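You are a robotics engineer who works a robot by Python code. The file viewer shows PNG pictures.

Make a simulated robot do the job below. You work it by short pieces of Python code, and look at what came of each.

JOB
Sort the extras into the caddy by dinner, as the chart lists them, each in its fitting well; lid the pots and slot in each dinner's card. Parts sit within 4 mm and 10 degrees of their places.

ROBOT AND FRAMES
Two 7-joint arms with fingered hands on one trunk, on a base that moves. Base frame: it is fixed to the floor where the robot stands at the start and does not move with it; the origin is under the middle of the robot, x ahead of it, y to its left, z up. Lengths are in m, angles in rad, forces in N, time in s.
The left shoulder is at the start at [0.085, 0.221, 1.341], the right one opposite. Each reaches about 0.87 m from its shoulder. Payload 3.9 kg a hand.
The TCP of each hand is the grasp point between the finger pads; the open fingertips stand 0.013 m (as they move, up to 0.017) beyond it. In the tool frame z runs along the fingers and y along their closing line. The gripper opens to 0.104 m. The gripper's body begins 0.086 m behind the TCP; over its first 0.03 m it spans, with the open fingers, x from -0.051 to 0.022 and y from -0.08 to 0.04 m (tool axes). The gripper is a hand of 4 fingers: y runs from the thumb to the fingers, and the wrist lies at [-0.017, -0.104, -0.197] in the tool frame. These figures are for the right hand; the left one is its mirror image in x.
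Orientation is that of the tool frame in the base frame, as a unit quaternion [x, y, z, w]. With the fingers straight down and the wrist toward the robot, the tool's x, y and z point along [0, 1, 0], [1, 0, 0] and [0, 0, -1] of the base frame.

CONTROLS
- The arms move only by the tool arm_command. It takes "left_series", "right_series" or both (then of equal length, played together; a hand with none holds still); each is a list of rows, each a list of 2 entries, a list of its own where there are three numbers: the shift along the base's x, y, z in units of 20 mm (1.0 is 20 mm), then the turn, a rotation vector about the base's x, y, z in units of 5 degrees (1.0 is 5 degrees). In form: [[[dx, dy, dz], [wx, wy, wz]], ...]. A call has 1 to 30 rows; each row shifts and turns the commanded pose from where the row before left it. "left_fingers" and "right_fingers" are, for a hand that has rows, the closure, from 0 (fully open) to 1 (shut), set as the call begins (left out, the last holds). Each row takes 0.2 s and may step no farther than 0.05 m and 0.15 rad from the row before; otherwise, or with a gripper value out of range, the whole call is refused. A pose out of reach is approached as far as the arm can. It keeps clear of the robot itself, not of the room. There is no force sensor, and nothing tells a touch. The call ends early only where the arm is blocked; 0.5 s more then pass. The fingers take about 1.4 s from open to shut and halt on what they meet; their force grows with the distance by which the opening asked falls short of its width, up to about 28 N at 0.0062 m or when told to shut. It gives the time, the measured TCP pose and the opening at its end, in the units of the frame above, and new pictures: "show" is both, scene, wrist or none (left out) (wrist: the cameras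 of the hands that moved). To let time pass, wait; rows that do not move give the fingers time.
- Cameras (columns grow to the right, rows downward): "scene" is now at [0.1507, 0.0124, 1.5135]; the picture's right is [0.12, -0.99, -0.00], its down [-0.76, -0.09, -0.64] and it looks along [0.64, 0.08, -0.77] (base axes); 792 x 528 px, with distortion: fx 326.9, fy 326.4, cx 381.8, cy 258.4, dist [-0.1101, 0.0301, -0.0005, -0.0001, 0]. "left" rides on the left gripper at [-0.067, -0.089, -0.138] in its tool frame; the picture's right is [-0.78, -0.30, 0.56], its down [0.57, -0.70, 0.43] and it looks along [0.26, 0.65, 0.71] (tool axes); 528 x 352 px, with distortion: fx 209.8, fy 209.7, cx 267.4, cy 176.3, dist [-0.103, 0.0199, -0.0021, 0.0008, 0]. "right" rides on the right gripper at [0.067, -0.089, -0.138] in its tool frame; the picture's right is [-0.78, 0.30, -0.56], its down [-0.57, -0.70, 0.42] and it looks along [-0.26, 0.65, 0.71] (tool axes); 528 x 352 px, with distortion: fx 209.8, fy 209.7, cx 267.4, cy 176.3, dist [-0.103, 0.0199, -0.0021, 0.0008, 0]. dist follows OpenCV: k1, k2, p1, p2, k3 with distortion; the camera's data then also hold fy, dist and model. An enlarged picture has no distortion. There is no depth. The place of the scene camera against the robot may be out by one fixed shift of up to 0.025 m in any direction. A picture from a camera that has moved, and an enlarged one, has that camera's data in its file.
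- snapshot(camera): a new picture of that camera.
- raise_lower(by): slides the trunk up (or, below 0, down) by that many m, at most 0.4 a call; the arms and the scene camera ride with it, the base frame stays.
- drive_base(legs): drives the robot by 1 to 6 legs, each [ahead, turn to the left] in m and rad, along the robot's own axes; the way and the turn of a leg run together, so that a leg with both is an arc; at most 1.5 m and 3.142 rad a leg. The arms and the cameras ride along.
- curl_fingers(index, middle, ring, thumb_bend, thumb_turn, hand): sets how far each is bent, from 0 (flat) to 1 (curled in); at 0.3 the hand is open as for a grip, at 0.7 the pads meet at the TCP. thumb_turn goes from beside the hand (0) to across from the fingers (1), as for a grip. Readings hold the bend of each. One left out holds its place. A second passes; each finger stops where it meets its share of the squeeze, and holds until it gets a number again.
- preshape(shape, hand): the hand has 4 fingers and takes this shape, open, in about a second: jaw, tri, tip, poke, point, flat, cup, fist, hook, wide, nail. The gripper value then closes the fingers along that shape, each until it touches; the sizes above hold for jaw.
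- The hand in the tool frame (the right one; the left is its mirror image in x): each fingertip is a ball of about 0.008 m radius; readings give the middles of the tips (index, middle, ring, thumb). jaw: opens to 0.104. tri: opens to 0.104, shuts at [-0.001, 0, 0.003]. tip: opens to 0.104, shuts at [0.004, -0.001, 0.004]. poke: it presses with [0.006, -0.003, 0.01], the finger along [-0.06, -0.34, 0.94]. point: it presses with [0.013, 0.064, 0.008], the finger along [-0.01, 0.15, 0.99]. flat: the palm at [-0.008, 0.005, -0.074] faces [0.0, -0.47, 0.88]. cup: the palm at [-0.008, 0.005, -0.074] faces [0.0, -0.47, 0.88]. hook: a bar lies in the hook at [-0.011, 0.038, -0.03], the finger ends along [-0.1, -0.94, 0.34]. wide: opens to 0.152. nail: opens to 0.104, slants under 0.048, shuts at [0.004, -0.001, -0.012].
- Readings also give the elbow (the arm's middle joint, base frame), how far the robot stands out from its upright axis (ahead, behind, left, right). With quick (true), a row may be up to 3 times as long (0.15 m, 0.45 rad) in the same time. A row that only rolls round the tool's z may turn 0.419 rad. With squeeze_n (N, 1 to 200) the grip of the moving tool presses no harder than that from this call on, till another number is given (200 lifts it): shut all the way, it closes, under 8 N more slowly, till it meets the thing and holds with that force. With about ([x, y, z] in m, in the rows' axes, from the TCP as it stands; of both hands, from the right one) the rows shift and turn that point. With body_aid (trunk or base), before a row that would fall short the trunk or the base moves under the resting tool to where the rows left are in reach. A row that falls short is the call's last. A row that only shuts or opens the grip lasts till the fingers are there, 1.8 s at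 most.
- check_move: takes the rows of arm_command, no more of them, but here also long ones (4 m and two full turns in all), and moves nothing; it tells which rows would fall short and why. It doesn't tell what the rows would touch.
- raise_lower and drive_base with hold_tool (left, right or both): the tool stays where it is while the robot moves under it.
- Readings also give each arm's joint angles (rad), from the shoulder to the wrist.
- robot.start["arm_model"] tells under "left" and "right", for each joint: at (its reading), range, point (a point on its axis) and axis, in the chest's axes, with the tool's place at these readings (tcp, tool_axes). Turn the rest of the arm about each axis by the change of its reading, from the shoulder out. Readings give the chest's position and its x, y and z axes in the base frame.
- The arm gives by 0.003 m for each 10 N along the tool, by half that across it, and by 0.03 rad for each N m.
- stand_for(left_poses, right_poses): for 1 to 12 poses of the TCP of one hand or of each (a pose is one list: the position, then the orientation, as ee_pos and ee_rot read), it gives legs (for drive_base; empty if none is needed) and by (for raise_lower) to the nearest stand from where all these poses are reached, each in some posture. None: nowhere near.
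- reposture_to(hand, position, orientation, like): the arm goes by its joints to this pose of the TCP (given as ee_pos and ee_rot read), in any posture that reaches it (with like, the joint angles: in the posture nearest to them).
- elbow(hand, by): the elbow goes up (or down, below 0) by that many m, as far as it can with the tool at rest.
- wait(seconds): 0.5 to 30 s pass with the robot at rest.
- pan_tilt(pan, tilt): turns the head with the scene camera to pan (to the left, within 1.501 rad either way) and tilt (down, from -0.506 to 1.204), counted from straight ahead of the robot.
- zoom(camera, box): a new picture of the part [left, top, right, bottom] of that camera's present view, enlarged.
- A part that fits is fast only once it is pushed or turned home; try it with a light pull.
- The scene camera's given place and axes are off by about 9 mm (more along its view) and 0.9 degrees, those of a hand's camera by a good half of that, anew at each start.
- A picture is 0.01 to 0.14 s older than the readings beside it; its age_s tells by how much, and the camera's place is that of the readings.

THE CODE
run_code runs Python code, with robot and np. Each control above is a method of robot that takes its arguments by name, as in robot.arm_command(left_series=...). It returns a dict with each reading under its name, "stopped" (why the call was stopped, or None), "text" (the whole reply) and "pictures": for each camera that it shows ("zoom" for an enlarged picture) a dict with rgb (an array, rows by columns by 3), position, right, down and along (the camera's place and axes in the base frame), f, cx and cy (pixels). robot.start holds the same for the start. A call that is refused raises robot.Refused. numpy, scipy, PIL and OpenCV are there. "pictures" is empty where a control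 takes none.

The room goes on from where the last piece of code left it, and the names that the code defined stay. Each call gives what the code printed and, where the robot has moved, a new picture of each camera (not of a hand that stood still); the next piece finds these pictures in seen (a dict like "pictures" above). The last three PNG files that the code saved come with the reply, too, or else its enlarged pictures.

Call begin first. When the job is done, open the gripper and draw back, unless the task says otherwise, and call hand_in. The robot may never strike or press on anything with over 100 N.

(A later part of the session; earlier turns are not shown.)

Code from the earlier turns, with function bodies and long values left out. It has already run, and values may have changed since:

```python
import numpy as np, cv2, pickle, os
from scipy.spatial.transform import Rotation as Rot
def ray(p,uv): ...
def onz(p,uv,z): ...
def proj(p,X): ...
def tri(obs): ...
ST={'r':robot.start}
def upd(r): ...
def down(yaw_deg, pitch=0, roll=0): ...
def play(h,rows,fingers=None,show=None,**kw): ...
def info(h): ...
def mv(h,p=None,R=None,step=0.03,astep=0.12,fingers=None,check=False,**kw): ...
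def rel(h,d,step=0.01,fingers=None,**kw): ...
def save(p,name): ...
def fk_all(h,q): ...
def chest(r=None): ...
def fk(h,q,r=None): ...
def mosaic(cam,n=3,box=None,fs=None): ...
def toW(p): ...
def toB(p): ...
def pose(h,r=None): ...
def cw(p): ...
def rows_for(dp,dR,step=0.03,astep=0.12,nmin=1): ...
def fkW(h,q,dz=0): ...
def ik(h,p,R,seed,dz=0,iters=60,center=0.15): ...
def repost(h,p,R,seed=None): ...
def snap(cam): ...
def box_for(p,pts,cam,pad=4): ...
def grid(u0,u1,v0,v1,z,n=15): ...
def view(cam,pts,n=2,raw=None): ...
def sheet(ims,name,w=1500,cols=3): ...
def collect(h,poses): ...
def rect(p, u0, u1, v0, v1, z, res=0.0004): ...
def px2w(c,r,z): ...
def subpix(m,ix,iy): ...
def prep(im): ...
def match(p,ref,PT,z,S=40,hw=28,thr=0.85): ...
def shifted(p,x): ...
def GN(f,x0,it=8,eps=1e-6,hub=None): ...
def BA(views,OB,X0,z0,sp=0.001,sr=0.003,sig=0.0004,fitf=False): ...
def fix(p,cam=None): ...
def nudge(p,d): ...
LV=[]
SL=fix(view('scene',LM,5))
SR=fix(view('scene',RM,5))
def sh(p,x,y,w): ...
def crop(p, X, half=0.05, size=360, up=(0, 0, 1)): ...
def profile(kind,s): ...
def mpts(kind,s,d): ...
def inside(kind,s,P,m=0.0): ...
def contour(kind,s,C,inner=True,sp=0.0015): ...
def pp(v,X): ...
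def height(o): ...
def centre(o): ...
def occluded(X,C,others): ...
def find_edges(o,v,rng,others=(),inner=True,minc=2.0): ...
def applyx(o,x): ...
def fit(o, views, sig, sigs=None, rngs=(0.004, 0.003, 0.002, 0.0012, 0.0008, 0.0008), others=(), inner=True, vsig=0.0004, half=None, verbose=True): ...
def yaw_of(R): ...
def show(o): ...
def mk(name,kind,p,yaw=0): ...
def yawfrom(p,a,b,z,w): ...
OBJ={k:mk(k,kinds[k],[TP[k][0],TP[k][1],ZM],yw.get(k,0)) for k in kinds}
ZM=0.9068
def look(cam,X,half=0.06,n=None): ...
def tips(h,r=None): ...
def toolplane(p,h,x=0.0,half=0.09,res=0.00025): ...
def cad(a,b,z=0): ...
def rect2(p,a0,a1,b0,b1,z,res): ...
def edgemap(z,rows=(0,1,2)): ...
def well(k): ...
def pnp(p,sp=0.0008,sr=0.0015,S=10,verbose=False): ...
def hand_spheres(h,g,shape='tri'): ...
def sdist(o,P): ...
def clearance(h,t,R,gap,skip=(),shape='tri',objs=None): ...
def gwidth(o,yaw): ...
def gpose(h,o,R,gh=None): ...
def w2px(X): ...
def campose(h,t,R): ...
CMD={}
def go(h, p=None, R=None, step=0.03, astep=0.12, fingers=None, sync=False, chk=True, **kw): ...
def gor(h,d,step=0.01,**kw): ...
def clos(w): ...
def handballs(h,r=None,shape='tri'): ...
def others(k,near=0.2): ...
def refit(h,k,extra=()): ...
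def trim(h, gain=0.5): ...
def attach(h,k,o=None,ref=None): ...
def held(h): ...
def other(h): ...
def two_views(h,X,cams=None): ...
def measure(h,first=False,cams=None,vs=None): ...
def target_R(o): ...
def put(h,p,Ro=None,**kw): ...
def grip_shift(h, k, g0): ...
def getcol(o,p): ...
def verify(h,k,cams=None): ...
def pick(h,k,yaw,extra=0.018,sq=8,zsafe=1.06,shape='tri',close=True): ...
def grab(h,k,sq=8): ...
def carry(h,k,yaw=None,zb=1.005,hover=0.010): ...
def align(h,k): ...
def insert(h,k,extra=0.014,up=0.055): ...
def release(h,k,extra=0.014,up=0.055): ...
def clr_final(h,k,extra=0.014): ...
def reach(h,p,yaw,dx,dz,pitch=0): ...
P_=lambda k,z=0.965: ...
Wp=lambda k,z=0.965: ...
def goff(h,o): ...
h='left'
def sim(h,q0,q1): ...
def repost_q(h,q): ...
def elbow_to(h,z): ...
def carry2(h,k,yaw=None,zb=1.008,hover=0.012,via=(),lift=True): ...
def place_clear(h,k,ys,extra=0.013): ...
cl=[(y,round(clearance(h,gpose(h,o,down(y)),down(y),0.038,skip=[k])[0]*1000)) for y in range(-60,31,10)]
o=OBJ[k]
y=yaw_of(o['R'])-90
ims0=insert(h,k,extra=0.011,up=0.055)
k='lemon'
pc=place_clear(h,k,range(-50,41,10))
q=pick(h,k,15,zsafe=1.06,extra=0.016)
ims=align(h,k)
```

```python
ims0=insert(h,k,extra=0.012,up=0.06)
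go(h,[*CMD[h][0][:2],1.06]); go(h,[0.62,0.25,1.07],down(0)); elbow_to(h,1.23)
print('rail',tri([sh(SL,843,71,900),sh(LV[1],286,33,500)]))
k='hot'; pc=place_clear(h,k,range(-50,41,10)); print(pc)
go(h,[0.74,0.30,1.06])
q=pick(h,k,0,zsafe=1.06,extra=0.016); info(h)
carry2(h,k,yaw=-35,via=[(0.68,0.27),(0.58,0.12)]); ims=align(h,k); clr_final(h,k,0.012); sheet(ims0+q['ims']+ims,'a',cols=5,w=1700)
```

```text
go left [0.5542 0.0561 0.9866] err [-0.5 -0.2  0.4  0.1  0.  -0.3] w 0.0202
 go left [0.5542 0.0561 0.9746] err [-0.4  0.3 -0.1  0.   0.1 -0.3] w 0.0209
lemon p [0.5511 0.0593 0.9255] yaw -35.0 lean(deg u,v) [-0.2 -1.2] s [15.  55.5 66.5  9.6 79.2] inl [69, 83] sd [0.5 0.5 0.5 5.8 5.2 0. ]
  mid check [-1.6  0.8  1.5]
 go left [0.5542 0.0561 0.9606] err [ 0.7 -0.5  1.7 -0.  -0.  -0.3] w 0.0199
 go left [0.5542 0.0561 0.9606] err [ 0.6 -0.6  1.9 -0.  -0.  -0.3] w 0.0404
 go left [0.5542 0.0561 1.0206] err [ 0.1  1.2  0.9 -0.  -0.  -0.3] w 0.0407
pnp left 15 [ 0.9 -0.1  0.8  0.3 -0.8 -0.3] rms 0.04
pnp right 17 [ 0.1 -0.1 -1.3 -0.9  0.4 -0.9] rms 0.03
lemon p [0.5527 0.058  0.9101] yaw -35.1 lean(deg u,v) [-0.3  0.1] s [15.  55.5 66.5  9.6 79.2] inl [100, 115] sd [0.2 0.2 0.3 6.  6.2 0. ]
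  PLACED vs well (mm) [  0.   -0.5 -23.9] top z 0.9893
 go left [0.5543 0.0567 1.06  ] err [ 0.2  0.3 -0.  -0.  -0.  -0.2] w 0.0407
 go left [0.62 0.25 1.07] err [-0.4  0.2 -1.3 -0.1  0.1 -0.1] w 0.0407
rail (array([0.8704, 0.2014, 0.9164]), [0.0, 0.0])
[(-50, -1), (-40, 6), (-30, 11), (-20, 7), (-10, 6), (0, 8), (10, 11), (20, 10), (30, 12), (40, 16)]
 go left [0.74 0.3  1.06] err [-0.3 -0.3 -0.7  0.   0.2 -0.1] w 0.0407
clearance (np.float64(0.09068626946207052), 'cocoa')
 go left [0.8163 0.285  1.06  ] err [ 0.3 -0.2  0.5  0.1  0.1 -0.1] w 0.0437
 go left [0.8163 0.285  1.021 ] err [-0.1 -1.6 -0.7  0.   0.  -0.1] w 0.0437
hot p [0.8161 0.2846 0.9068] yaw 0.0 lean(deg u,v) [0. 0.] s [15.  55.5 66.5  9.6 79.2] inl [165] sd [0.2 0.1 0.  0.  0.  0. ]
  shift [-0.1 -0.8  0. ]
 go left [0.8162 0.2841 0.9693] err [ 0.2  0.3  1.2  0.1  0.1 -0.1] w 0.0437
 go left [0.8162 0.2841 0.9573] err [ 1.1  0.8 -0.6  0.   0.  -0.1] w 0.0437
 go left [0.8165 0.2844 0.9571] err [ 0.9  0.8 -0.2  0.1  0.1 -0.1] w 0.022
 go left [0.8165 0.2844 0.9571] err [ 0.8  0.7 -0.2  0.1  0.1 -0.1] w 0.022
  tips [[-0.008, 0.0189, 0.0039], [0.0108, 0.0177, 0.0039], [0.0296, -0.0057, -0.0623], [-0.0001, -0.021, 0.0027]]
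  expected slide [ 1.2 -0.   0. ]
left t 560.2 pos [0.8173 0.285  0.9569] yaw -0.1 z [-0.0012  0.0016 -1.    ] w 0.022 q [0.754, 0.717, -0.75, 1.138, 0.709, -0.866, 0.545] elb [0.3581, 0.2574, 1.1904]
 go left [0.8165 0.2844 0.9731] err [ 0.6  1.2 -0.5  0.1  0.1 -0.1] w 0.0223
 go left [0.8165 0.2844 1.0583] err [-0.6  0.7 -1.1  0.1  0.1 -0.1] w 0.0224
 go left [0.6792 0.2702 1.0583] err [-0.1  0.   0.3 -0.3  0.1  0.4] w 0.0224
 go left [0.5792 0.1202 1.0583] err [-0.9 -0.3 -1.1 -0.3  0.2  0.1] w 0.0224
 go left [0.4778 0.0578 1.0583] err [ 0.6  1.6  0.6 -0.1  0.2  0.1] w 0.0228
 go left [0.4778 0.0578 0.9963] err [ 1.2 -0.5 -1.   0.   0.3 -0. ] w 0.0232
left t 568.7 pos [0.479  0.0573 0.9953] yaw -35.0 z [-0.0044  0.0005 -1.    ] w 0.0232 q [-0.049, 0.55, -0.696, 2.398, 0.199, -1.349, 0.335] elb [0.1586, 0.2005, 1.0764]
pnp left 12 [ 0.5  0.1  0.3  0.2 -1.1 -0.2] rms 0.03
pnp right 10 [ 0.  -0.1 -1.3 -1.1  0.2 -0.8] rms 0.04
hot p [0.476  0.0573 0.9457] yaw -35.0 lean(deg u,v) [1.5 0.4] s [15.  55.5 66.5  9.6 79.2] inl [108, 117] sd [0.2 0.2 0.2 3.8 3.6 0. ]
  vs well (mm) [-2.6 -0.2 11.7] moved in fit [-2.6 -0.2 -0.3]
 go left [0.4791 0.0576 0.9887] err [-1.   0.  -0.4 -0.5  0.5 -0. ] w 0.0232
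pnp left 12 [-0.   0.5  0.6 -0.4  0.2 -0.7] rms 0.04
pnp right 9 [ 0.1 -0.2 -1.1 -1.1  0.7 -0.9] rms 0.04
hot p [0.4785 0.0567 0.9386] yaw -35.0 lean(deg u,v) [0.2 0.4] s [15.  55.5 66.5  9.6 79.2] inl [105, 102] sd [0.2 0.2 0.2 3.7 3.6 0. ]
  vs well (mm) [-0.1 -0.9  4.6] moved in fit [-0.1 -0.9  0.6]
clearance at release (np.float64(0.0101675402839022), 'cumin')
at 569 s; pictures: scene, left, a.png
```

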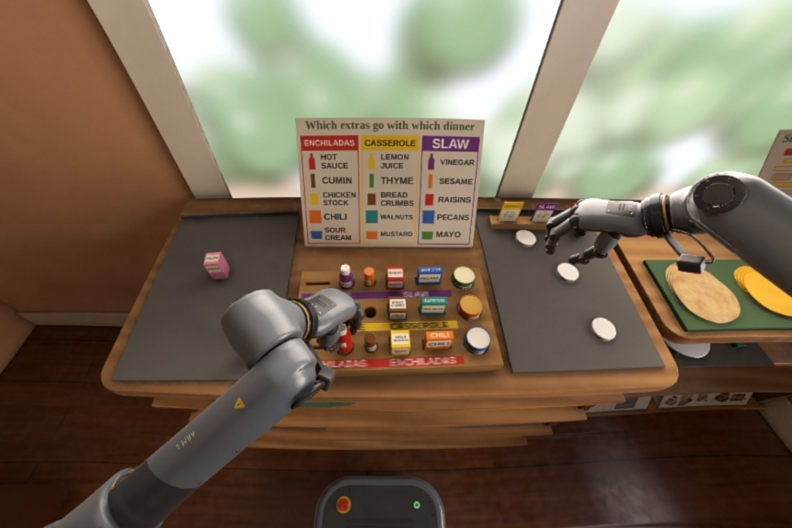

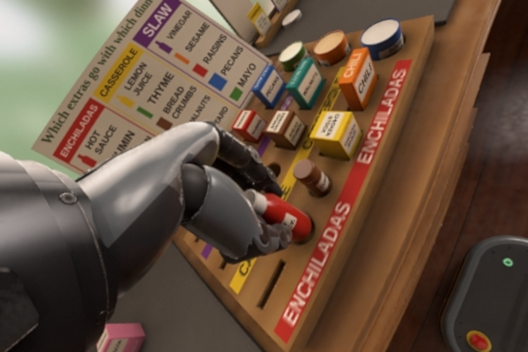

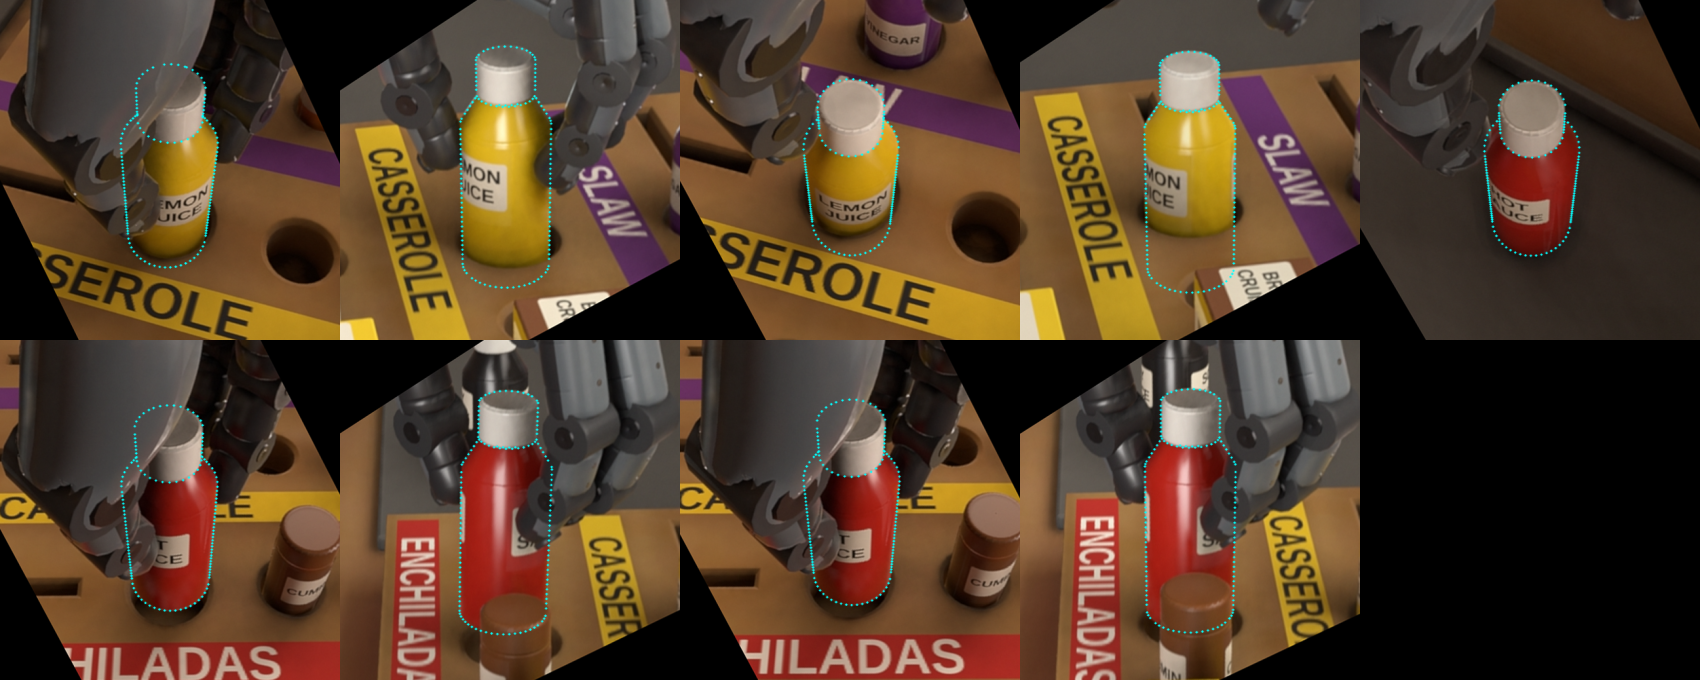

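```python
ims0=insert(h,k,extra=0.012,up=0.06); sheet(ims0,'a',cols=4,w=1400)
go(h,[*CMD[h][0][:2],1.06]); elbow_to(h,1.2); go(h,[0.56,0.16,1.10],down(-45)); go(h,[0.56,0.30,1.14],down(-55,10),fingers=0.75); elbow_to(h,1.26)
go('right',[0.58,-0.36,1.14],down(0)); info('right'); info('left')
r=upd(robot.drive_base(legs=[[0.045,0.0]])); print(r['robot x, y, heading'],toW(r['chest position']),r['stands out'])
r=upd(robot.raise_lower(by=-0.04)); print(r['chest position'])
for hh in('left','right'): CMD[hh]=pose(hh); info(hh)
```

```text
go left [0.479  0.0581 0.986 ] err [ 0.1 -0.1 -0.3 -0.4  0.1 -0. ] w 0.0232
 go left [0.479  0.0581 0.974 ] err [ 0.3  0.1  1.  -0.3  0.  -0. ] w 0.0232
hot p [0.4792 0.0577 0.9264] yaw -35.0 lean(deg u,v) [-0.3 -0.1] s [15.  55.5 66.5  9.6 79.2] inl [70, 96] sd [0.4 0.5 0.5 5.3 4.5 0. ]
  mid check [0.6 0.2 2.4]
 go left [0.479  0.0581 0.96  ] err [ 0.7  0.3 -1.5 -0.4  0.1 -0. ] w 0.0232
 go left [0.479  0.0581 0.96  ] err [ 0.7  0.4 -1.4 -0.4  0.1 -0. ] w 0.0416
 go left [0.479  0.0581 1.02  ] err [-0.1  1.5  0.4 -0.3  0.  -0. ] w 0.0419
pnp left 13 [ 0.4  1.   1.   1.  -0.4 -0.5] rms 0.03
pnp right 10 [ 0.  -0.2 -1.2 -1.   0.6 -0.9] rms 0.04
hot p [0.4786 0.0581 0.9101] yaw -35.0 lean(deg u,v) [0.2 0.2] s [15.  55.5 66.5  9.6 79.2] inl [109, 102] sd [0.2 0.2 0.2 5.3 6.1 0. ]
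  PLACED vs well (mm) [ -0.1   0.6 -23.9] top z 0.9893
 go left [0.479  0.0589 1.06  ] err [ 1.1 -0.5 -0.3 -0.2  0.1 -0. ] w 0.0419
left t 576.5 pos [0.4802 0.0589 1.0592] yaw -35.0 z [ 0.0269  0.0079 -0.9996] w 0.0419 q [0.035, 0.494, -0.642, 2.513, 0.234, -1.552, 0.328] elb [0.1893, 0.1945, 1.0707]
 go left [0.56 0.16 1.1 ] err [-1.4  0.1  0.7  0.2 -0.2 -0. ] w 0.0419
 go left [0.56 0.3  1.14] err [-0.7 -1.7  0.5  0.3 -0.   0.2] w 0.0256
left t 581.0 pos [0.5591 0.2983 1.1404] yaw -54.8 z [ 0.1007 -0.1372 -0.9854] w 0.0256 q [-0.169, 1.3, 0.281, 2.159, 1.792, -1.08, -0.527] elb [0.1173, 0.3406, 1.264]
 go right [ 0.58 -0.36  1.14] err [ 0.2 -0.2 -1.2  0.   0.2 -0.2] w 0.0246
right t 583.3 pos [ 0.5802 -0.3602  1.1388] yaw -0.2 z [-0.0028  0.0003 -1.    ] w 0.0246 q [-0.094, 1.754, -0.056, 2.267, 1.129, -0.864, 0.88] elb [0.3648, -0.6457, 1.3821]
left t 583.3 pos [0.559  0.2994 1.1407] yaw -54.8 z [ 0.1007 -0.1372 -0.9854] w 0.0256 q [-0.169, 1.297, 0.283, 2.159, 1.791, -1.082, -0.527] elb [0.1165, 0.3398, 1.2628]
[0.21, -0.1591, 0.222] [ 0.1217 -0.0039  1.3349] [0.578, 0.24, 0.577, 0.582]
[0.207, -0.1566, 1.2974]
left t 585.9 pos [0.6056 0.2977 1.0995] yaw -54.8 z [ 0.1007 -0.1372 -0.9854] w 0.0256 q [-0.171, 1.293, 0.278, 2.157, 1.787, -1.08, -0.531] elb [0.1621, 0.3494, 1.2228]
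right t 585.9 pos [ 0.6271 -0.3623  1.0991] yaw -0.0 z [-0.0012  0.0016 -1.    ] w 0.0246 q [-0.089, 1.751, -0.063, 2.267, 1.124, -0.862, 0.876] elb [0.4079, -0.6315, 1.3448]
at 586 s; pictures: scene, right, left, a.png
```

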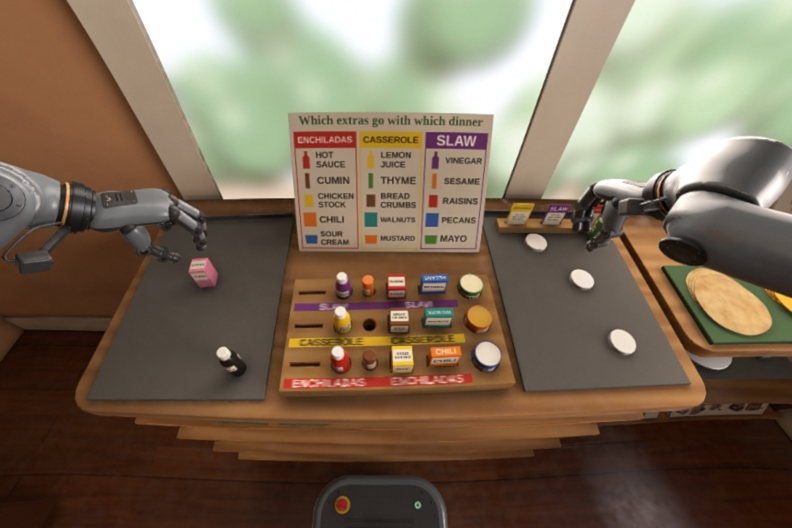

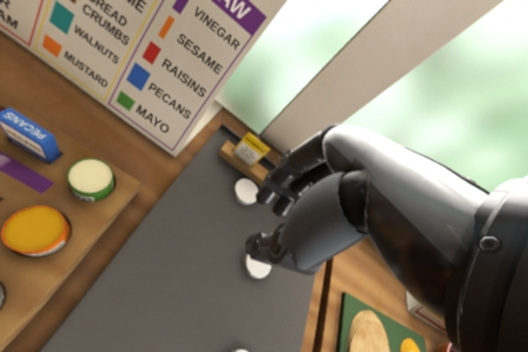

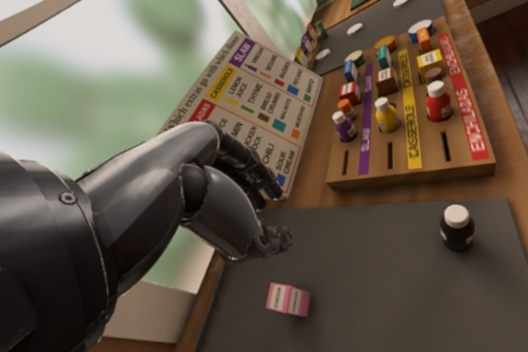

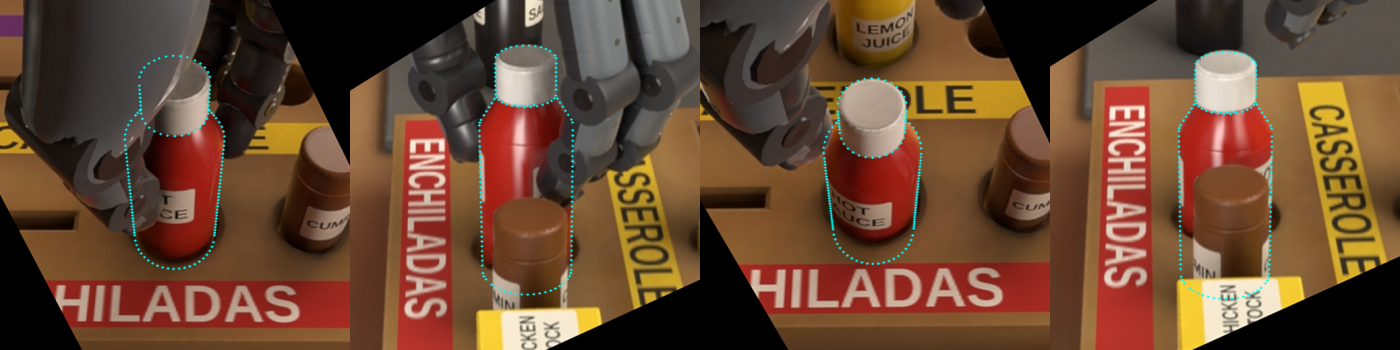

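```python
_=pnp(look('left',[0.55,0.05,0.94],0.11),verbose=True); _=pnp(look('scene',[0.55,-0.03,0.94],0.15),S=20,verbose=True)
print('table back',onz(*sh(SR,200,37,900),0.903))
h='right'; k='thyme'; o=OBJ[k]
print([(y,round(clearance(h,gpose(h,o,down(y)),down(y),0.036,skip=[k])[0]*1000)) for y in range(-110,-59,5)])
print(place_clear(h,k,range(-40,41,10)))
elbow_to(h,1.24)
g=gpose(h,o,down(-88)); print(mv(h,[g[0],g[1],1.04],down(-88),check=True))
```

```text
pnp left 29 [-0.6 -1.2 -0.4 -0.3  0.2 -0.9] rms 0.07
pnp scene 39 [ 0.4  0.2 -0.1 -0.4  0.5 -0.2] rms 0.03
table back [ 0.9349 -0.4194  0.903 ]
[(-110, 10), (-105, 14), (-100, 17), (-95, 20), (-90, 19), (-85, 16), (-80, 14), (-75, 11), (-70, 8), (-65, 5), (-60, 1)]
[(-40, 1), (-30, 5), (-20, 10), (-10, 15), (0, 17), (10, 15), (20, 14), (30, 9), (40, 4)]
right t 587.0 pos [ 0.6267 -0.3625  1.0989] yaw -0.0 z [-0.0012  0.0016 -1.    ] w 0.0246 q [-0.03, 1.388, 0.016, 2.264, 1.019, -1.169, 0.712] elb [0.4087, -0.634, 1.2412]
every row is in reach
right fingertips at the last pose, as now bent (base frame): [[0.995, -0.534, 1.037], [0.976, -0.539, 1.037], [0.95, -0.518, 1.095], [0.975, -0.495, 1.038]]
at 587 s; pictures: scene, 1404_zoom.png, 1406_zoom.png
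```

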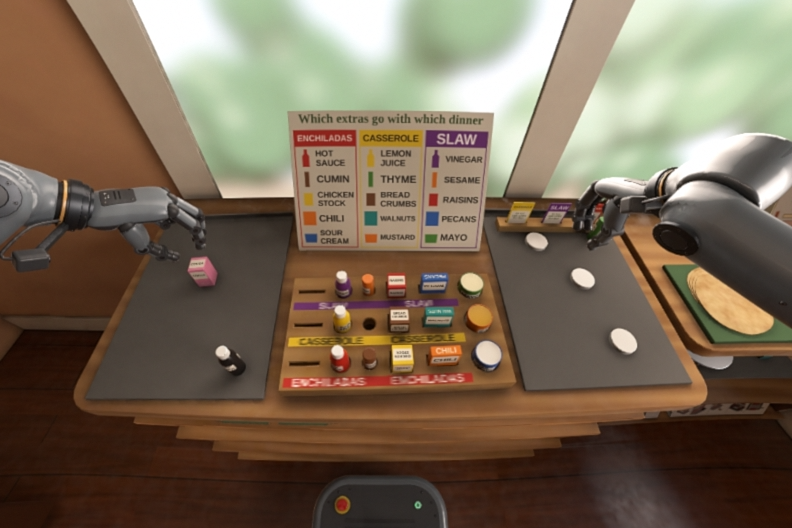

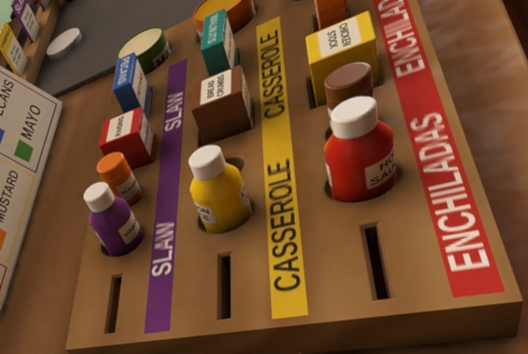

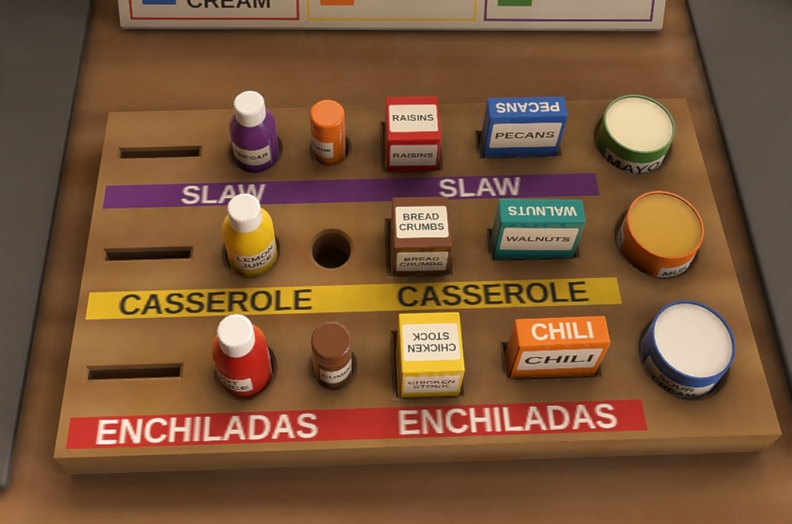

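```python
go('left',[0.53,0.28,1.12],down(-45,10)); info('left')
go(h,[0.72,-0.48,1.06],down(-60)); info(h)
q=pick(h,k,-90,zsafe=1.04,extra=0.015); info(h)
p3=look(h,centre(q),0.06); sheet(q['ims']+[crop(p3,centre(q),0.06,450)],'a',cols=2,w=900)
```

```text
go left [0.53 0.28 1.12] err [-0.5  0.1  0.5  0.4 -0.  -0.2] w 0.0256
left t 588.2 pos [0.5295 0.2801 1.1205] yaw -45.2 z [ 0.1232 -0.117  -0.9855] w 0.0256 q [-0.538, 1.136, 0.635, 2.508, 1.625, -1.098, -0.251] elb [0.0906, 0.3172, 1.2047]
 go right [ 0.72 -0.48  1.06] err [-0.5  1.5  0.5  0.5  0.3 -0.2] w 0.0246
right t 590.5 pos [ 0.7195 -0.4785  1.0605] yaw -60.2 z [-0.0053  0.0094 -0.9999] w 0.0246 q [0.529, 1.11, -0.471, 1.686, 0.583, -1.609, 1.443] elb [0.5106, -0.5635, 1.1986]
clearance (np.float64(0.018724836847408256), 'cardE')
 go right [ 0.7843 -0.5397  1.04  ] err [-1.9 -0.6  0.3  0.1 -0.  -0.1] w 0.0338
 go right [ 0.7843 -0.5397  1.0073] err [-1.   0.  -0.3  0.1 -0.   0.1] w 0.0338
thyme p [ 0.784  -0.5404  0.9068] yaw 0.0 lean(deg u,v) [0. 0.] s [11.  65.5] inl [114] sd [0.2 0.2 0.  0.  0.  0. ]
  shift [ 0.2 -0.5  0. ]
 go right [ 0.7845 -0.5402  0.9758] err [ 0.6 -0.7 -0.2  0.1 -0.   0. ] w 0.0338
 go right [ 0.7845 -0.5402  0.9638] err [ 0.2 -1.   0.5  0.1 -0.   0. ] w 0.0338
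 go right [ 0.7846 -0.5405  0.964 ] err [ 0.2 -0.7  0.4  0.1 -0.   0. ] w 0.0136
 go right [ 0.7846 -0.5405  0.964 ] err [ 0.3 -0.5  0.4  0.1 -0.   0. ] w 0.0123
  tips [[0.0071, 0.0146, 0.0039], [-0.0107, 0.0132, 0.0042], [-0.0296, -0.0072, -0.0618], [0.0004, -0.0169, 0.0032]]
  expected slide [ 0. -1. -0.]
right t 596.5 pos [ 0.7848 -0.541   0.9644] yaw -90.0 z [ 0.0002  0.002  -1.    ] w 0.0123 q [0.911, 0.716, -0.707, 0.73, 0.44, -1.47, 1.686] elb [0.5943, -0.4402, 1.1876]
at 597 s; pictures: scene, right, left, a.png
```

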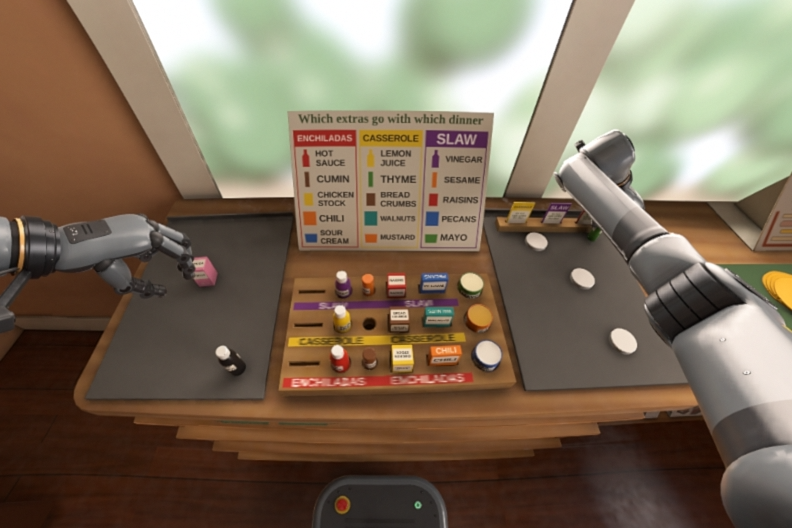

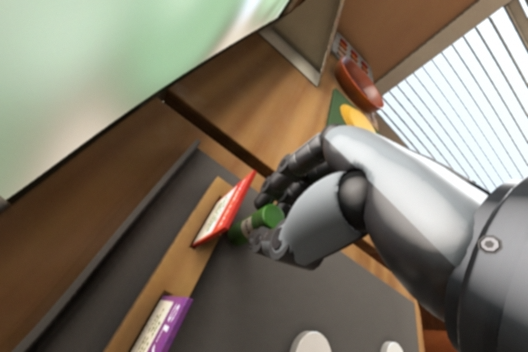

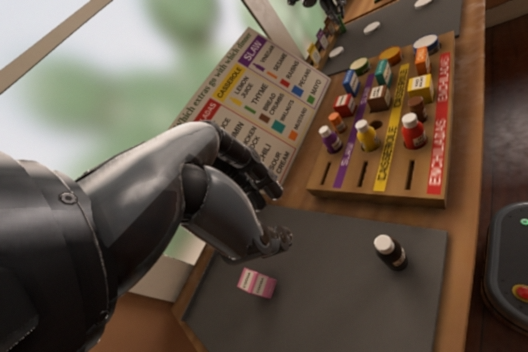

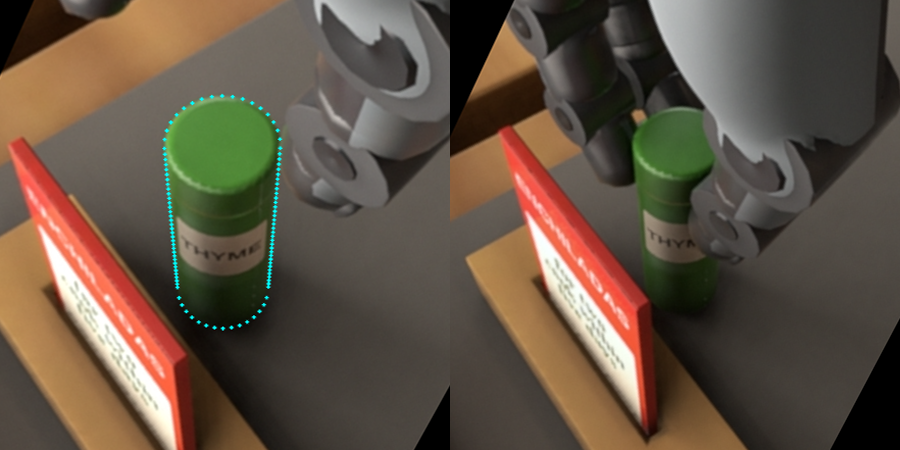

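```python
gor(h,[0,0,0.016],step=0.008); o=held(h); gor(h,[0,0,1.008-o['p'][2]],step=0.025)
o=held(h); Ro=Rot.from_euler('z',90,degrees=True)*o['R']; put(h,[0.64,-0.38,1.008],Ro,step=0.03); info(h); put(h,[0.61,-0.2,1.008],Ro,step=0.03); info(h); elbow_to(h,1.24)
carry2(h,k,yaw=0,lift=False); ims=align(h,k); clr_final(h,k,0.012); sheet(ims,'a',cols=4,w=1600)
```

```text
go right [ 0.7846 -0.5405  0.98  ] err [ 0.4  1.3  0.6  0.1 -0.1  0. ] w 0.0123
 go right [ 0.7846 -0.5405  1.0652] err [-0.4  1.1  1.4  0.1 -0.1  0. ] w 0.0123
 go right [ 0.6391 -0.3795  1.0652] err [-1.1  1.4  0.2 -0.2 -0.  -0.1] w 0.0138
right t 601.9 pos [ 0.638  -0.3781  1.0654] yaw -0.1 z [-0.0003 -0.0028 -1.    ] w 0.0138 q [-0.019, 1.412, -0.108, 2.185, 0.963, -1.04, 0.705] elb [0.4113, -0.6318, 1.2467]
 go right [ 0.6091 -0.1995  1.0652] err [-2.2  1.   0.2 -0.2 -0.2 -0.2] w 0.0137
right t 603.9 pos [ 0.6069 -0.1984  1.0654] yaw -0.2 z [ 0.0025 -0.0032 -1.    ] w 0.0137 q [0.382, 1.136, -0.593, 2.429, 0.592, -1.442, 1.103] elb [0.4811, -0.5795, 1.1838]
right t 604.7 pos [ 0.607  -0.1982  1.0653] yaw -0.2 z [ 0.0009 -0.0044 -1.    ] w 0.0137 q [0.538, 1.319, -0.761, 2.45, 0.663, -1.319, 1.239] elb [0.4942, -0.5945, 1.2404]
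 go right [0.5523 0.009  1.0652] err [ 1.8 -0.8  0.5  0.   0.1  0.1] w 0.0124
 go right [0.5523 0.009  1.0032] err [ 2.  -0.5  1.7  0.   0.3  0.2] w 0.0124
right t 608.0 pos [0.5543 0.0085 1.0049] yaw 0.2 z [-0.0056  0.0007 -1.    ] w 0.0124 q [0.836, 0.637, -1.304, 2.258, 0.309, -1.71, 1.59] elb [0.5716, -0.4244, 1.1468]
pnp right 17 [ 0.  -0.5 -0.6 -1.7  0.1  0.2] rms 0.05
pnp left 23 [ 0.8 -0.5 -0.9  0.6 -0.5  0.1] rms 0.04
thyme p [0.5512 0.007  0.9465] yaw 90.0 lean(deg u,v) [1.8 1.2] s [11.  65.5] inl [80, 88] sd [0.3 0.4 0.5 7.3 7.3 0. ]
  vs well (mm) [-2.  -1.5 12.5] moved in fit [-2.  -1.5  0.5]
 go right [0.5525 0.0093 0.9947] err [ 1.5 -1.4  1.1  0.5  0.3  0.1] w 0.0124
pnp right 15 [-0.1 -0.7 -1.  -0.6  0.7  0.2] rms 0.06
pnp left 23 [ 0.8 -0.5 -1.   0.7 -0.5  0.1] rms 0.04
thyme p [0.5535 0.0084 0.9376] yaw 90.0 lean(deg u,v) [-0.  -0.3] s [11.  65.5] inl [72, 86] sd [0.3 0.3 0.4 7.2 6.5 0. ]
  vs well (mm) [ 0.3 -0.   3.6] moved in fit [ 0.3 -0.  -0.4]
clearance at release (np.float64(0.016405059755342847), 'cumin')
at 609 s; pictures: scene, right, a.png
```

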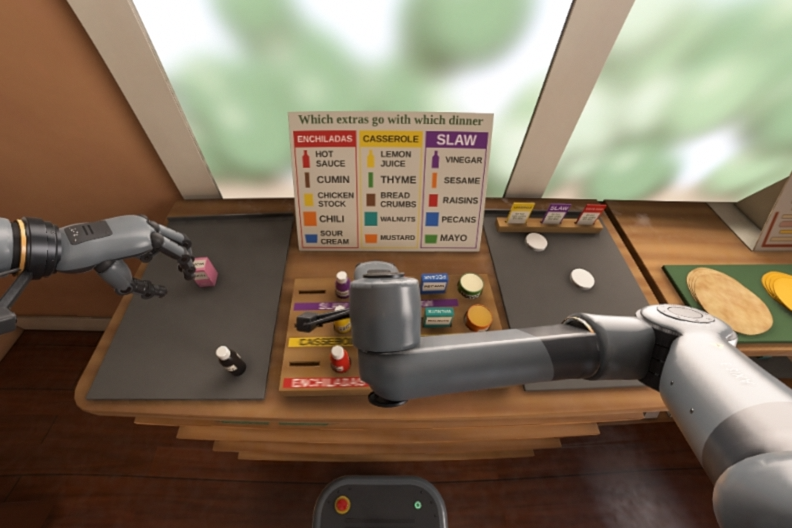

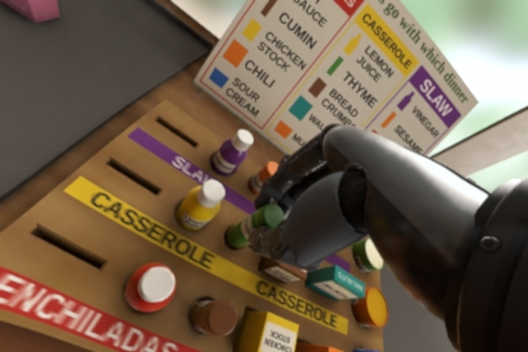

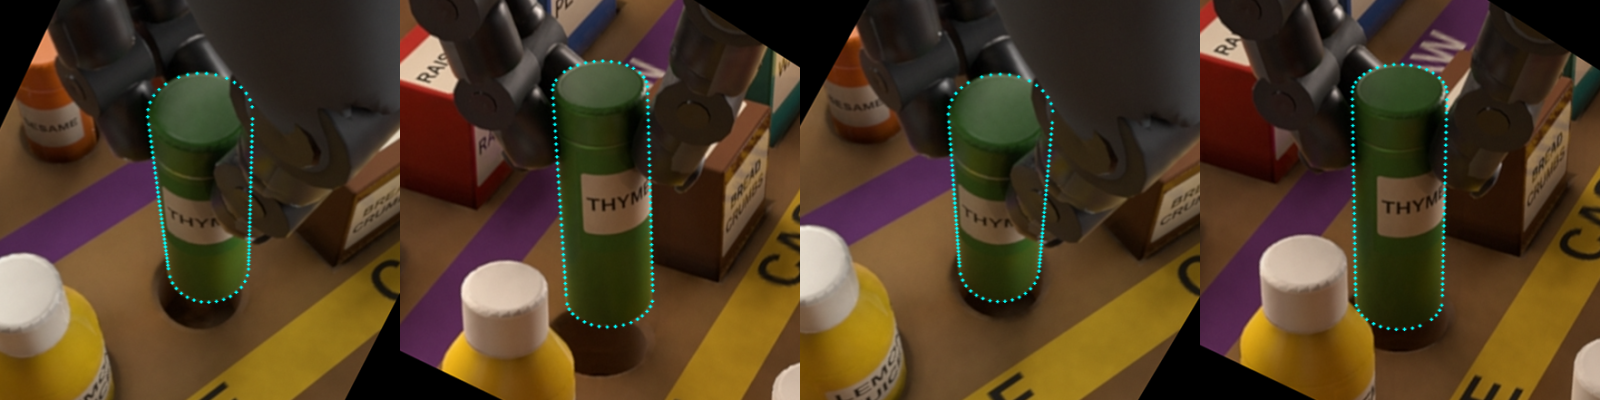

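```python
ims0=insert(h,k,extra=0.012,up=0.055)
go(h,[*CMD[h][0][:2],1.06]); elbow_to(h,1.2); go(h,[0.60,-0.2,1.07],down(20)); go(h,[0.56,-0.42,1.05],down(50)); info(h)
r=upd(robot.raise_lower(by=0.05))
for hh in('left','right'): CMD[hh]=pose(hh); info(hh)
# clearance for lidding at different yaws
for pot in('mayo','mustard','sour'):
    o=dict(OBJ['lid3']); o['p']=OBJ[pot]['p']+[0,0,0.038]; objs={j:v for j,v in OBJ.items() if j!=pot}
    for j in('mayo','mustard','sour'):
        if j!=pot: objs['L'+j]=dict(OBJ['lid3'],p=OBJ[j]['p']+[0,0,0.038])
    print(pot,[(y,round(clearance(h,gpose(h,o,down(y)),down(y),0.061,objs=objs)[0]*1000)) for y in range(-60,91,10)])
sheet(ims0,'a',cols=4,w=1400)
```

```text
go right [0.5522 0.0096 0.9931] err [0.2 0.  1.3 0.2 0.3 0.2] w 0.0124
 go right [0.5522 0.0096 0.9811] err [ 1.  -1.3  1.9  0.2  0.3  0.1] w 0.0124
thyme p [0.5525 0.0085 0.9254] yaw 90.0 lean(deg u,v) [0.2 0.9] s [11.  65.5] inl [43, 45] sd [ 0.7  0.8  0.9 16.9 15.2  0. ]
  mid check [-0.7  0.   1.4]
 go right [0.5522 0.0096 0.9671] err [ 1.5 -1.6  0.   0.3  0.2  0.1] w 0.0124
 go right [0.5522 0.0096 0.9671] err [ 1.2 -1.6  0.1  0.3  0.2  0.1] w 0.0312
 go right [0.5522 0.0096 1.0221] err [ 1.8 -1.3  1.3  0.3  0.2  0.2] w 0.0314
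pnp right 19 [-0.3 -0.4  0.9 -0.6 -0.2  1.9] rms 0.03
pnp left 23 [ 0.9 -0.5 -0.9  0.7 -0.2  0. ] rms 0.05
thyme p [0.553  0.0084 0.9097] yaw 90.0 lean(deg u,v) [ 0.4 -0.3] s [11.  65.5] inl [65, 68] sd [ 0.3  0.4  0.5 12.8 11.2  0. ]
  PLACED vs well (mm) [ -0.3  -0.  -24.3] top z 0.9752
 go right [0.5531 0.009  1.06  ] err [-1.3  1.   0.1  0.1  0.1  0.1] w 0.0314
right t 615.9 pos [0.5521 0.01   1.0597] yaw 0.2 z [ 0.0268  0.021  -0.9994] w 0.0314 q [0.995, 0.698, -1.274, 2.36, 0.466, -1.758, 1.669] elb [0.5961, -0.4228, 1.1907]
 go right [ 0.6  -0.2   1.07] err [ 0.9 -1.7  0.5 -0.2 -0.2 -0.2] w 0.0314
 go right [ 0.56 -0.42  1.05] err [ 2.1 -1.6 -0.4  0.3 -0.4  0.1] w 0.0314
right t 619.9 pos [ 0.5621 -0.4216  1.0496] yaw 50.1 z [ 0.0072  0.0053 -1.    ] w 0.0314 q [0.717, 2.0, -1.028, 2.011, 2.438, -0.714, -1.031] elb [0.3982, -0.6201, 1.407]
left t 621.1 pos [0.5292 0.2806 1.171 ] yaw -45.2 z [ 0.1188 -0.1162 -0.9861] w 0.0256 q [-0.545, 1.143, 0.635, 2.506, 1.628, -1.089, -0.255] elb [0.0857, 0.319, 1.2549]
right t 621.1 pos [ 0.5626 -0.4212  1.0994] yaw 49.9 z [ 0.0054  0.0017 -1.    ] w 0.0314 q [0.78, 2.002, -1.087, 2.018, 2.423, -0.719, -1.021] elb [0.3978, -0.6202, 1.4545]
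mayo [(-60, 8), (-50, 16), (-40, 17), (-30, 11), (-20, 6), (-10, 2), (0, 0), (10, 1), (20, 4), (30, 9), (40, 13), (50, 5), (60, -2), (70, -4), (80, -5), (90, -4)]
mustard [(-60, 8), (-50, 13), (-40, 7), (-30, 2), (-20, -1), (-10, -2), (0, -1), (10, -1), (20, -1), (30, 1), (40, 6), (50, 7), (60, 1), (70, -3), (80, -3), (90, -2)]
sour [(-60, 7), (-50, 12), (-40, 6), (-30, 1), (-20, -2), (-10, -3), (0, -1), (10, -3), (20, -3), (30, 0), (40, 5), (50, 7), (60, 0), (70, -3), (80, -3), (90, -3)]
at 621 s; pictures: scene, right, left, a.png
```

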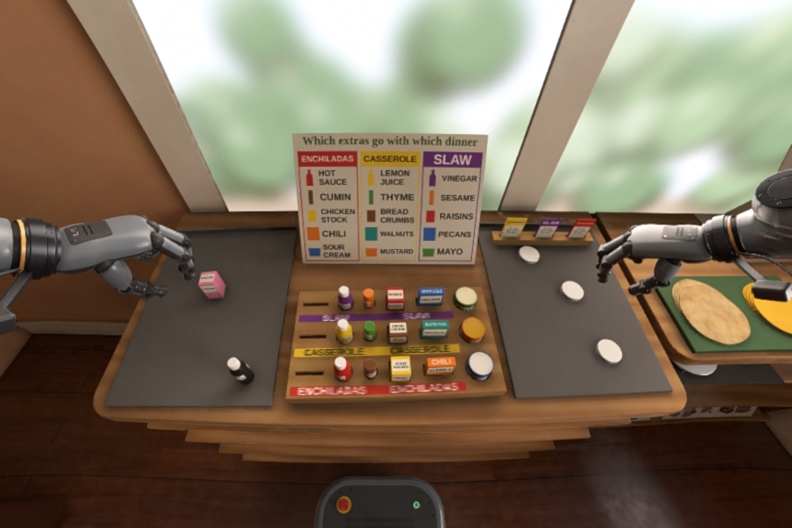

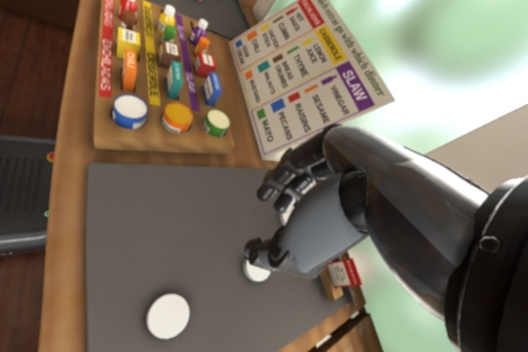

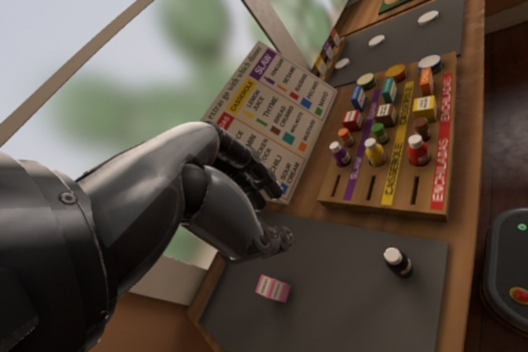

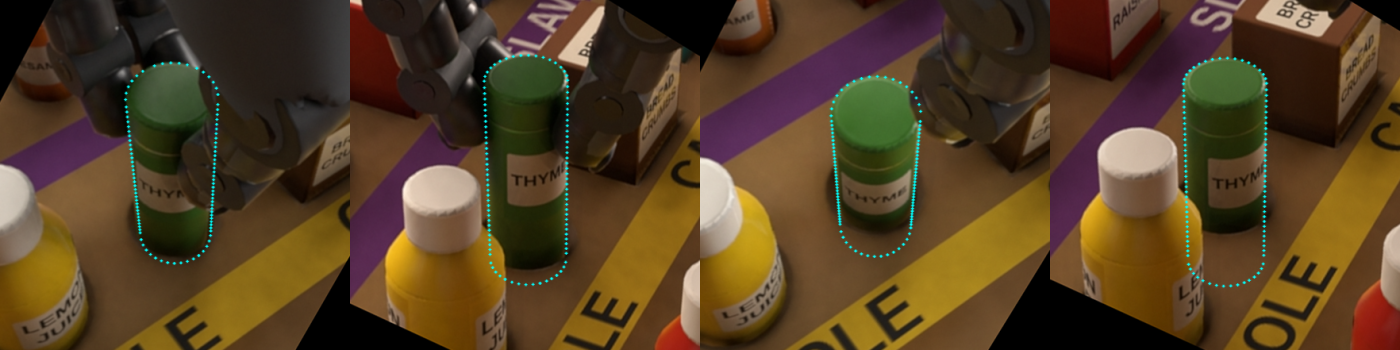

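```python
elbow_to(h,1.30)
go('left',[0.58,0.12,1.10],down(-55,10)); info('left')
k='lid3'; o=OBJ[k]; Rg=down(45); g=gpose(h,o,Rg)
go(h,[g[0],g[1],1.0],Rg,fingers=clos(0.066)); trim(h); go(h,[g[0],g[1],0.955],step=0.02); trim(h); info(h)
q=refit(h,k); OBJ[k]=q; g=gpose(h,q,Rg)
go(h,[g[0],g[1],0.935],step=0.01); trim(h,0.4); go(h,[g[0],g[1],0.9235],step=0.005); trim(h,0.3)
print(tips(h)-[0,0,ZM])
p1=look(h,centre(q),0.05); p2=look('left',centre(q),0.04); p3=look('scene',centre(q),0.05)
sheet([crop(p,centre(q),0.055,600) for p in(p1,p2,p3)],'a',cols=3,w=1800)
```

```text
right t 623.6 pos [ 0.5621 -0.4214  1.0996] yaw 49.9 z [ 0.0054  0.0017 -1.    ] w 0.0314 q [2.241, 2.058, -2.522, 2.012, 2.159, -0.796, -0.918] elb [0.3863, -0.6309, 1.4226]
 go left [0.58 0.12 1.1 ] err [ 2.6 -0.2 -0.6 -0.4 -0.4  0.3] w 0.0259
left t 626.1 pos [0.5826 0.1198 1.0994] yaw -54.7 z [ 0.1069 -0.1482 -0.9832] w 0.0259 q [0.243, 1.365, -0.499, 2.447, 1.141, -0.73, 0.14] elb [0.2284, 0.361, 1.2824]
 go right [ 0.5088 -0.4881  1.    ] err [-1.   1.2  0.3 -0.2  0.1  0.1] w 0.0673
 go right [ 0.5088 -0.4881  0.955 ] err [-0.2 -0.6  1.3 -0.1  0.1  0.2] w 0.0673
right t 628.7 pos [ 0.5086 -0.4887  0.9563] yaw 45.3 z [-0.002  -0.0035 -1.    ] w 0.0673 q [1.491, 1.78, -2.26, 1.702, 2.882, -0.543, -1.677] elb [0.4487, -0.6135, 1.4297]
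lid3 p [ 0.5092 -0.4879  0.9068] yaw 0.0 lean(deg u,v) [0. 0.] s [25.5  9.8] inl [101] sd [0.2 0.2 0.  0.  0.  0. ]
  shift [0.3 0.8 0. ]
 go right [ 0.5092 -0.4872  0.935 ] err [ 0.2 -1.4 -2.  -0.   0.  -0. ] w 0.0673
 go right [ 0.5092 -0.4872  0.9235] err [ 0.9  0.5  0.2 -0.   0.   0.1] w 0.0673
[[ 0.5308 -0.4496  0.0133]
 [ 0.5469 -0.4658  0.0126]
 [ 0.5267 -0.5125  0.071 ]
 [ 0.4818 -0.5173  0.0138]]
at 631 s; pictures: scene, right, left, a.png
```

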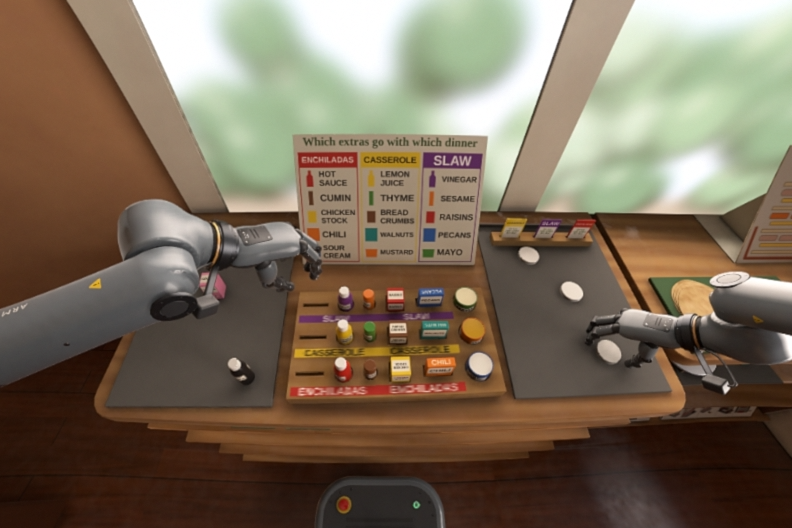

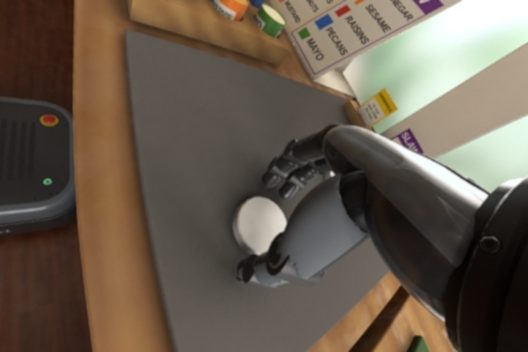

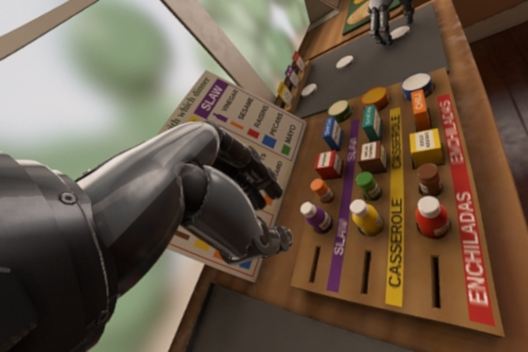

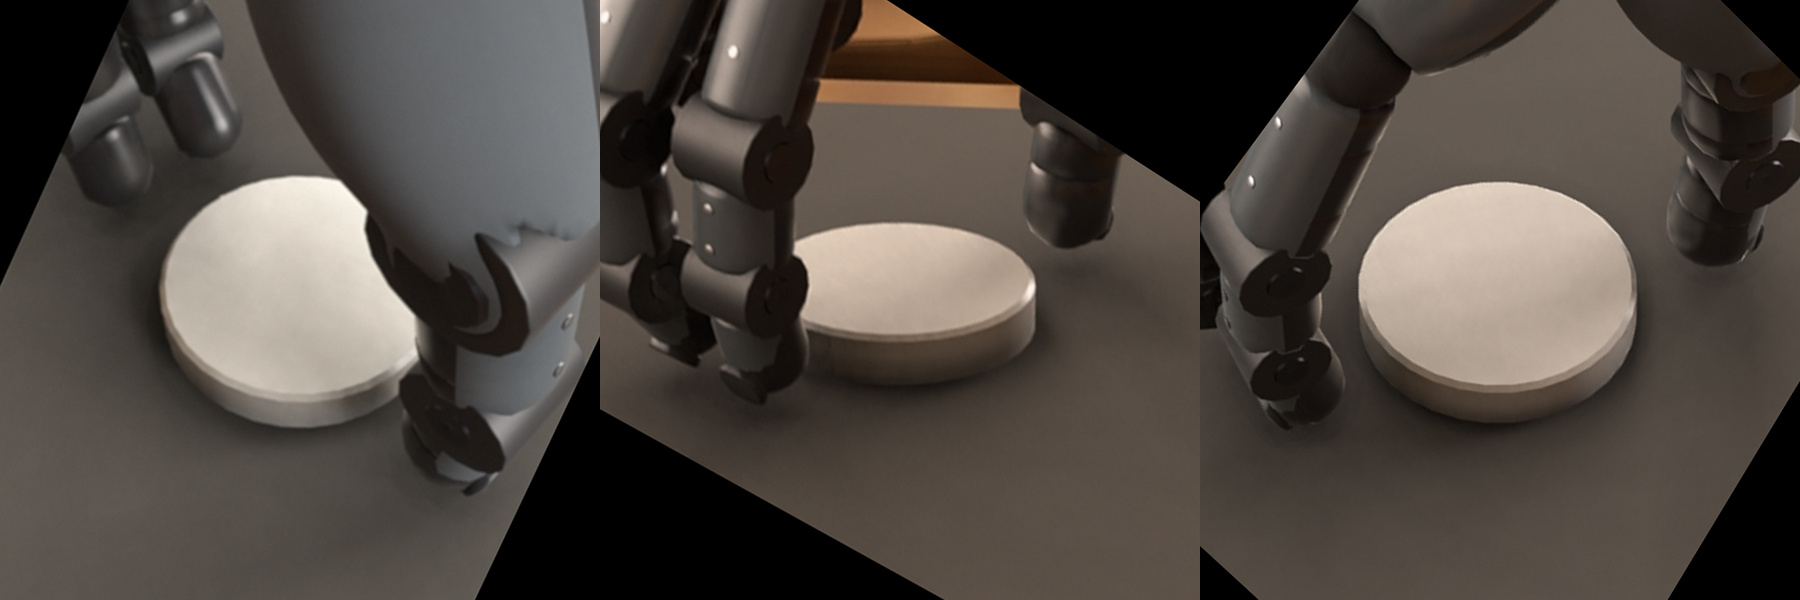

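```python
go(h,[g[0],g[1],1.08],step=0.02); info(h)
for y in(0,20,45):
    for z in(1.08,0.92):
        print(y,z,ik(h,[g[0],g[1],z],down(y),[0,1.1,0,1.9,1.3,-1.0,-0.2]))
qa=np.array(ST['r'][h+'_joint angles']); q1=ik(h,[0.56,-0.45,1.10],down(10),[0,1.1,0,1.9,1.3,-1.0,-0.2])[0]; print(q1); print(np.round(sim(h,qa,q1),3).T)
```

```text
go right [ 0.5092 -0.4872  1.08  ] err [-0.7  0.8  1.4 -0.1 -0.1  0.1] w 0.0673
right t 632.5 pos [ 0.5084 -0.4864  1.0814] yaw 45.3 z [-0.0002 -0.0045 -1.    ] w 0.0673 q [1.183, 2.121, -1.621, 1.972, 2.492, -0.747, -1.211] elb [0.3635, -0.6255, 1.4561]
0 1.08 (array([-0.4733,  0.7788,  0.5175,  2.2728,  0.9639, -1.2917,  0.0505]), np.float64(4.1310596762050734e-16), np.float64(0.24046554603728243))
0 0.92 (array([-0.468 ,  0.6127,  0.2384,  2.0009,  0.7501, -0.9648, -0.1128]), np.float64(4.0779648198050554e-16), np.float64(0.5123902214743241))
20 1.08 (array([-0.4702,  0.8856,  0.5709,  2.1637,  1.2968, -1.2897, -0.3331]), np.float64(2.063852480340322e-16), np.float64(0.3495370657520982))
20 0.92 (array([-0.4372,  0.74  ,  0.2691,  1.9155,  1.1223, -1.0136, -0.5447]), np.float64(4.1205945551747696e-16), np.float64(0.5978122786911402))
45 1.08 (array([-0.4343,  1.075 ,  0.5466,  1.9834,  1.6645, -1.353 , -0.7915]), np.float64(2.5891039865466136e-16), np.float64(0.5298556818649343))
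45 0.92 (array([-0.3481,  0.9361,  0.2083,  1.7533,  1.5087, -1.1311, -1.0248]), np.float64(2.9249423282322015e-16), np.float64(0.7599419873771802))
[-0.3902  1.05    0.3987  2.2106  1.1306 -1.1819  0.0827]
[[ 0.509  0.524  0.537  0.549  0.559  0.568  0.578  0.586  0.59   0.584  0.56 ]
 [-0.487 -0.455 -0.418 -0.381 -0.347 -0.32  -0.307 -0.311 -0.337 -0.384 -0.45 ]
 [ 1.082  1.073  1.062  1.052  1.046  1.046  1.052  1.062  1.075  1.087  1.1  ]
 [ 0.335  5.518  9.265 11.254 11.555 10.452  8.393  5.913  3.546  1.645    nan]]
at 633 s; pictures: scene, right
```

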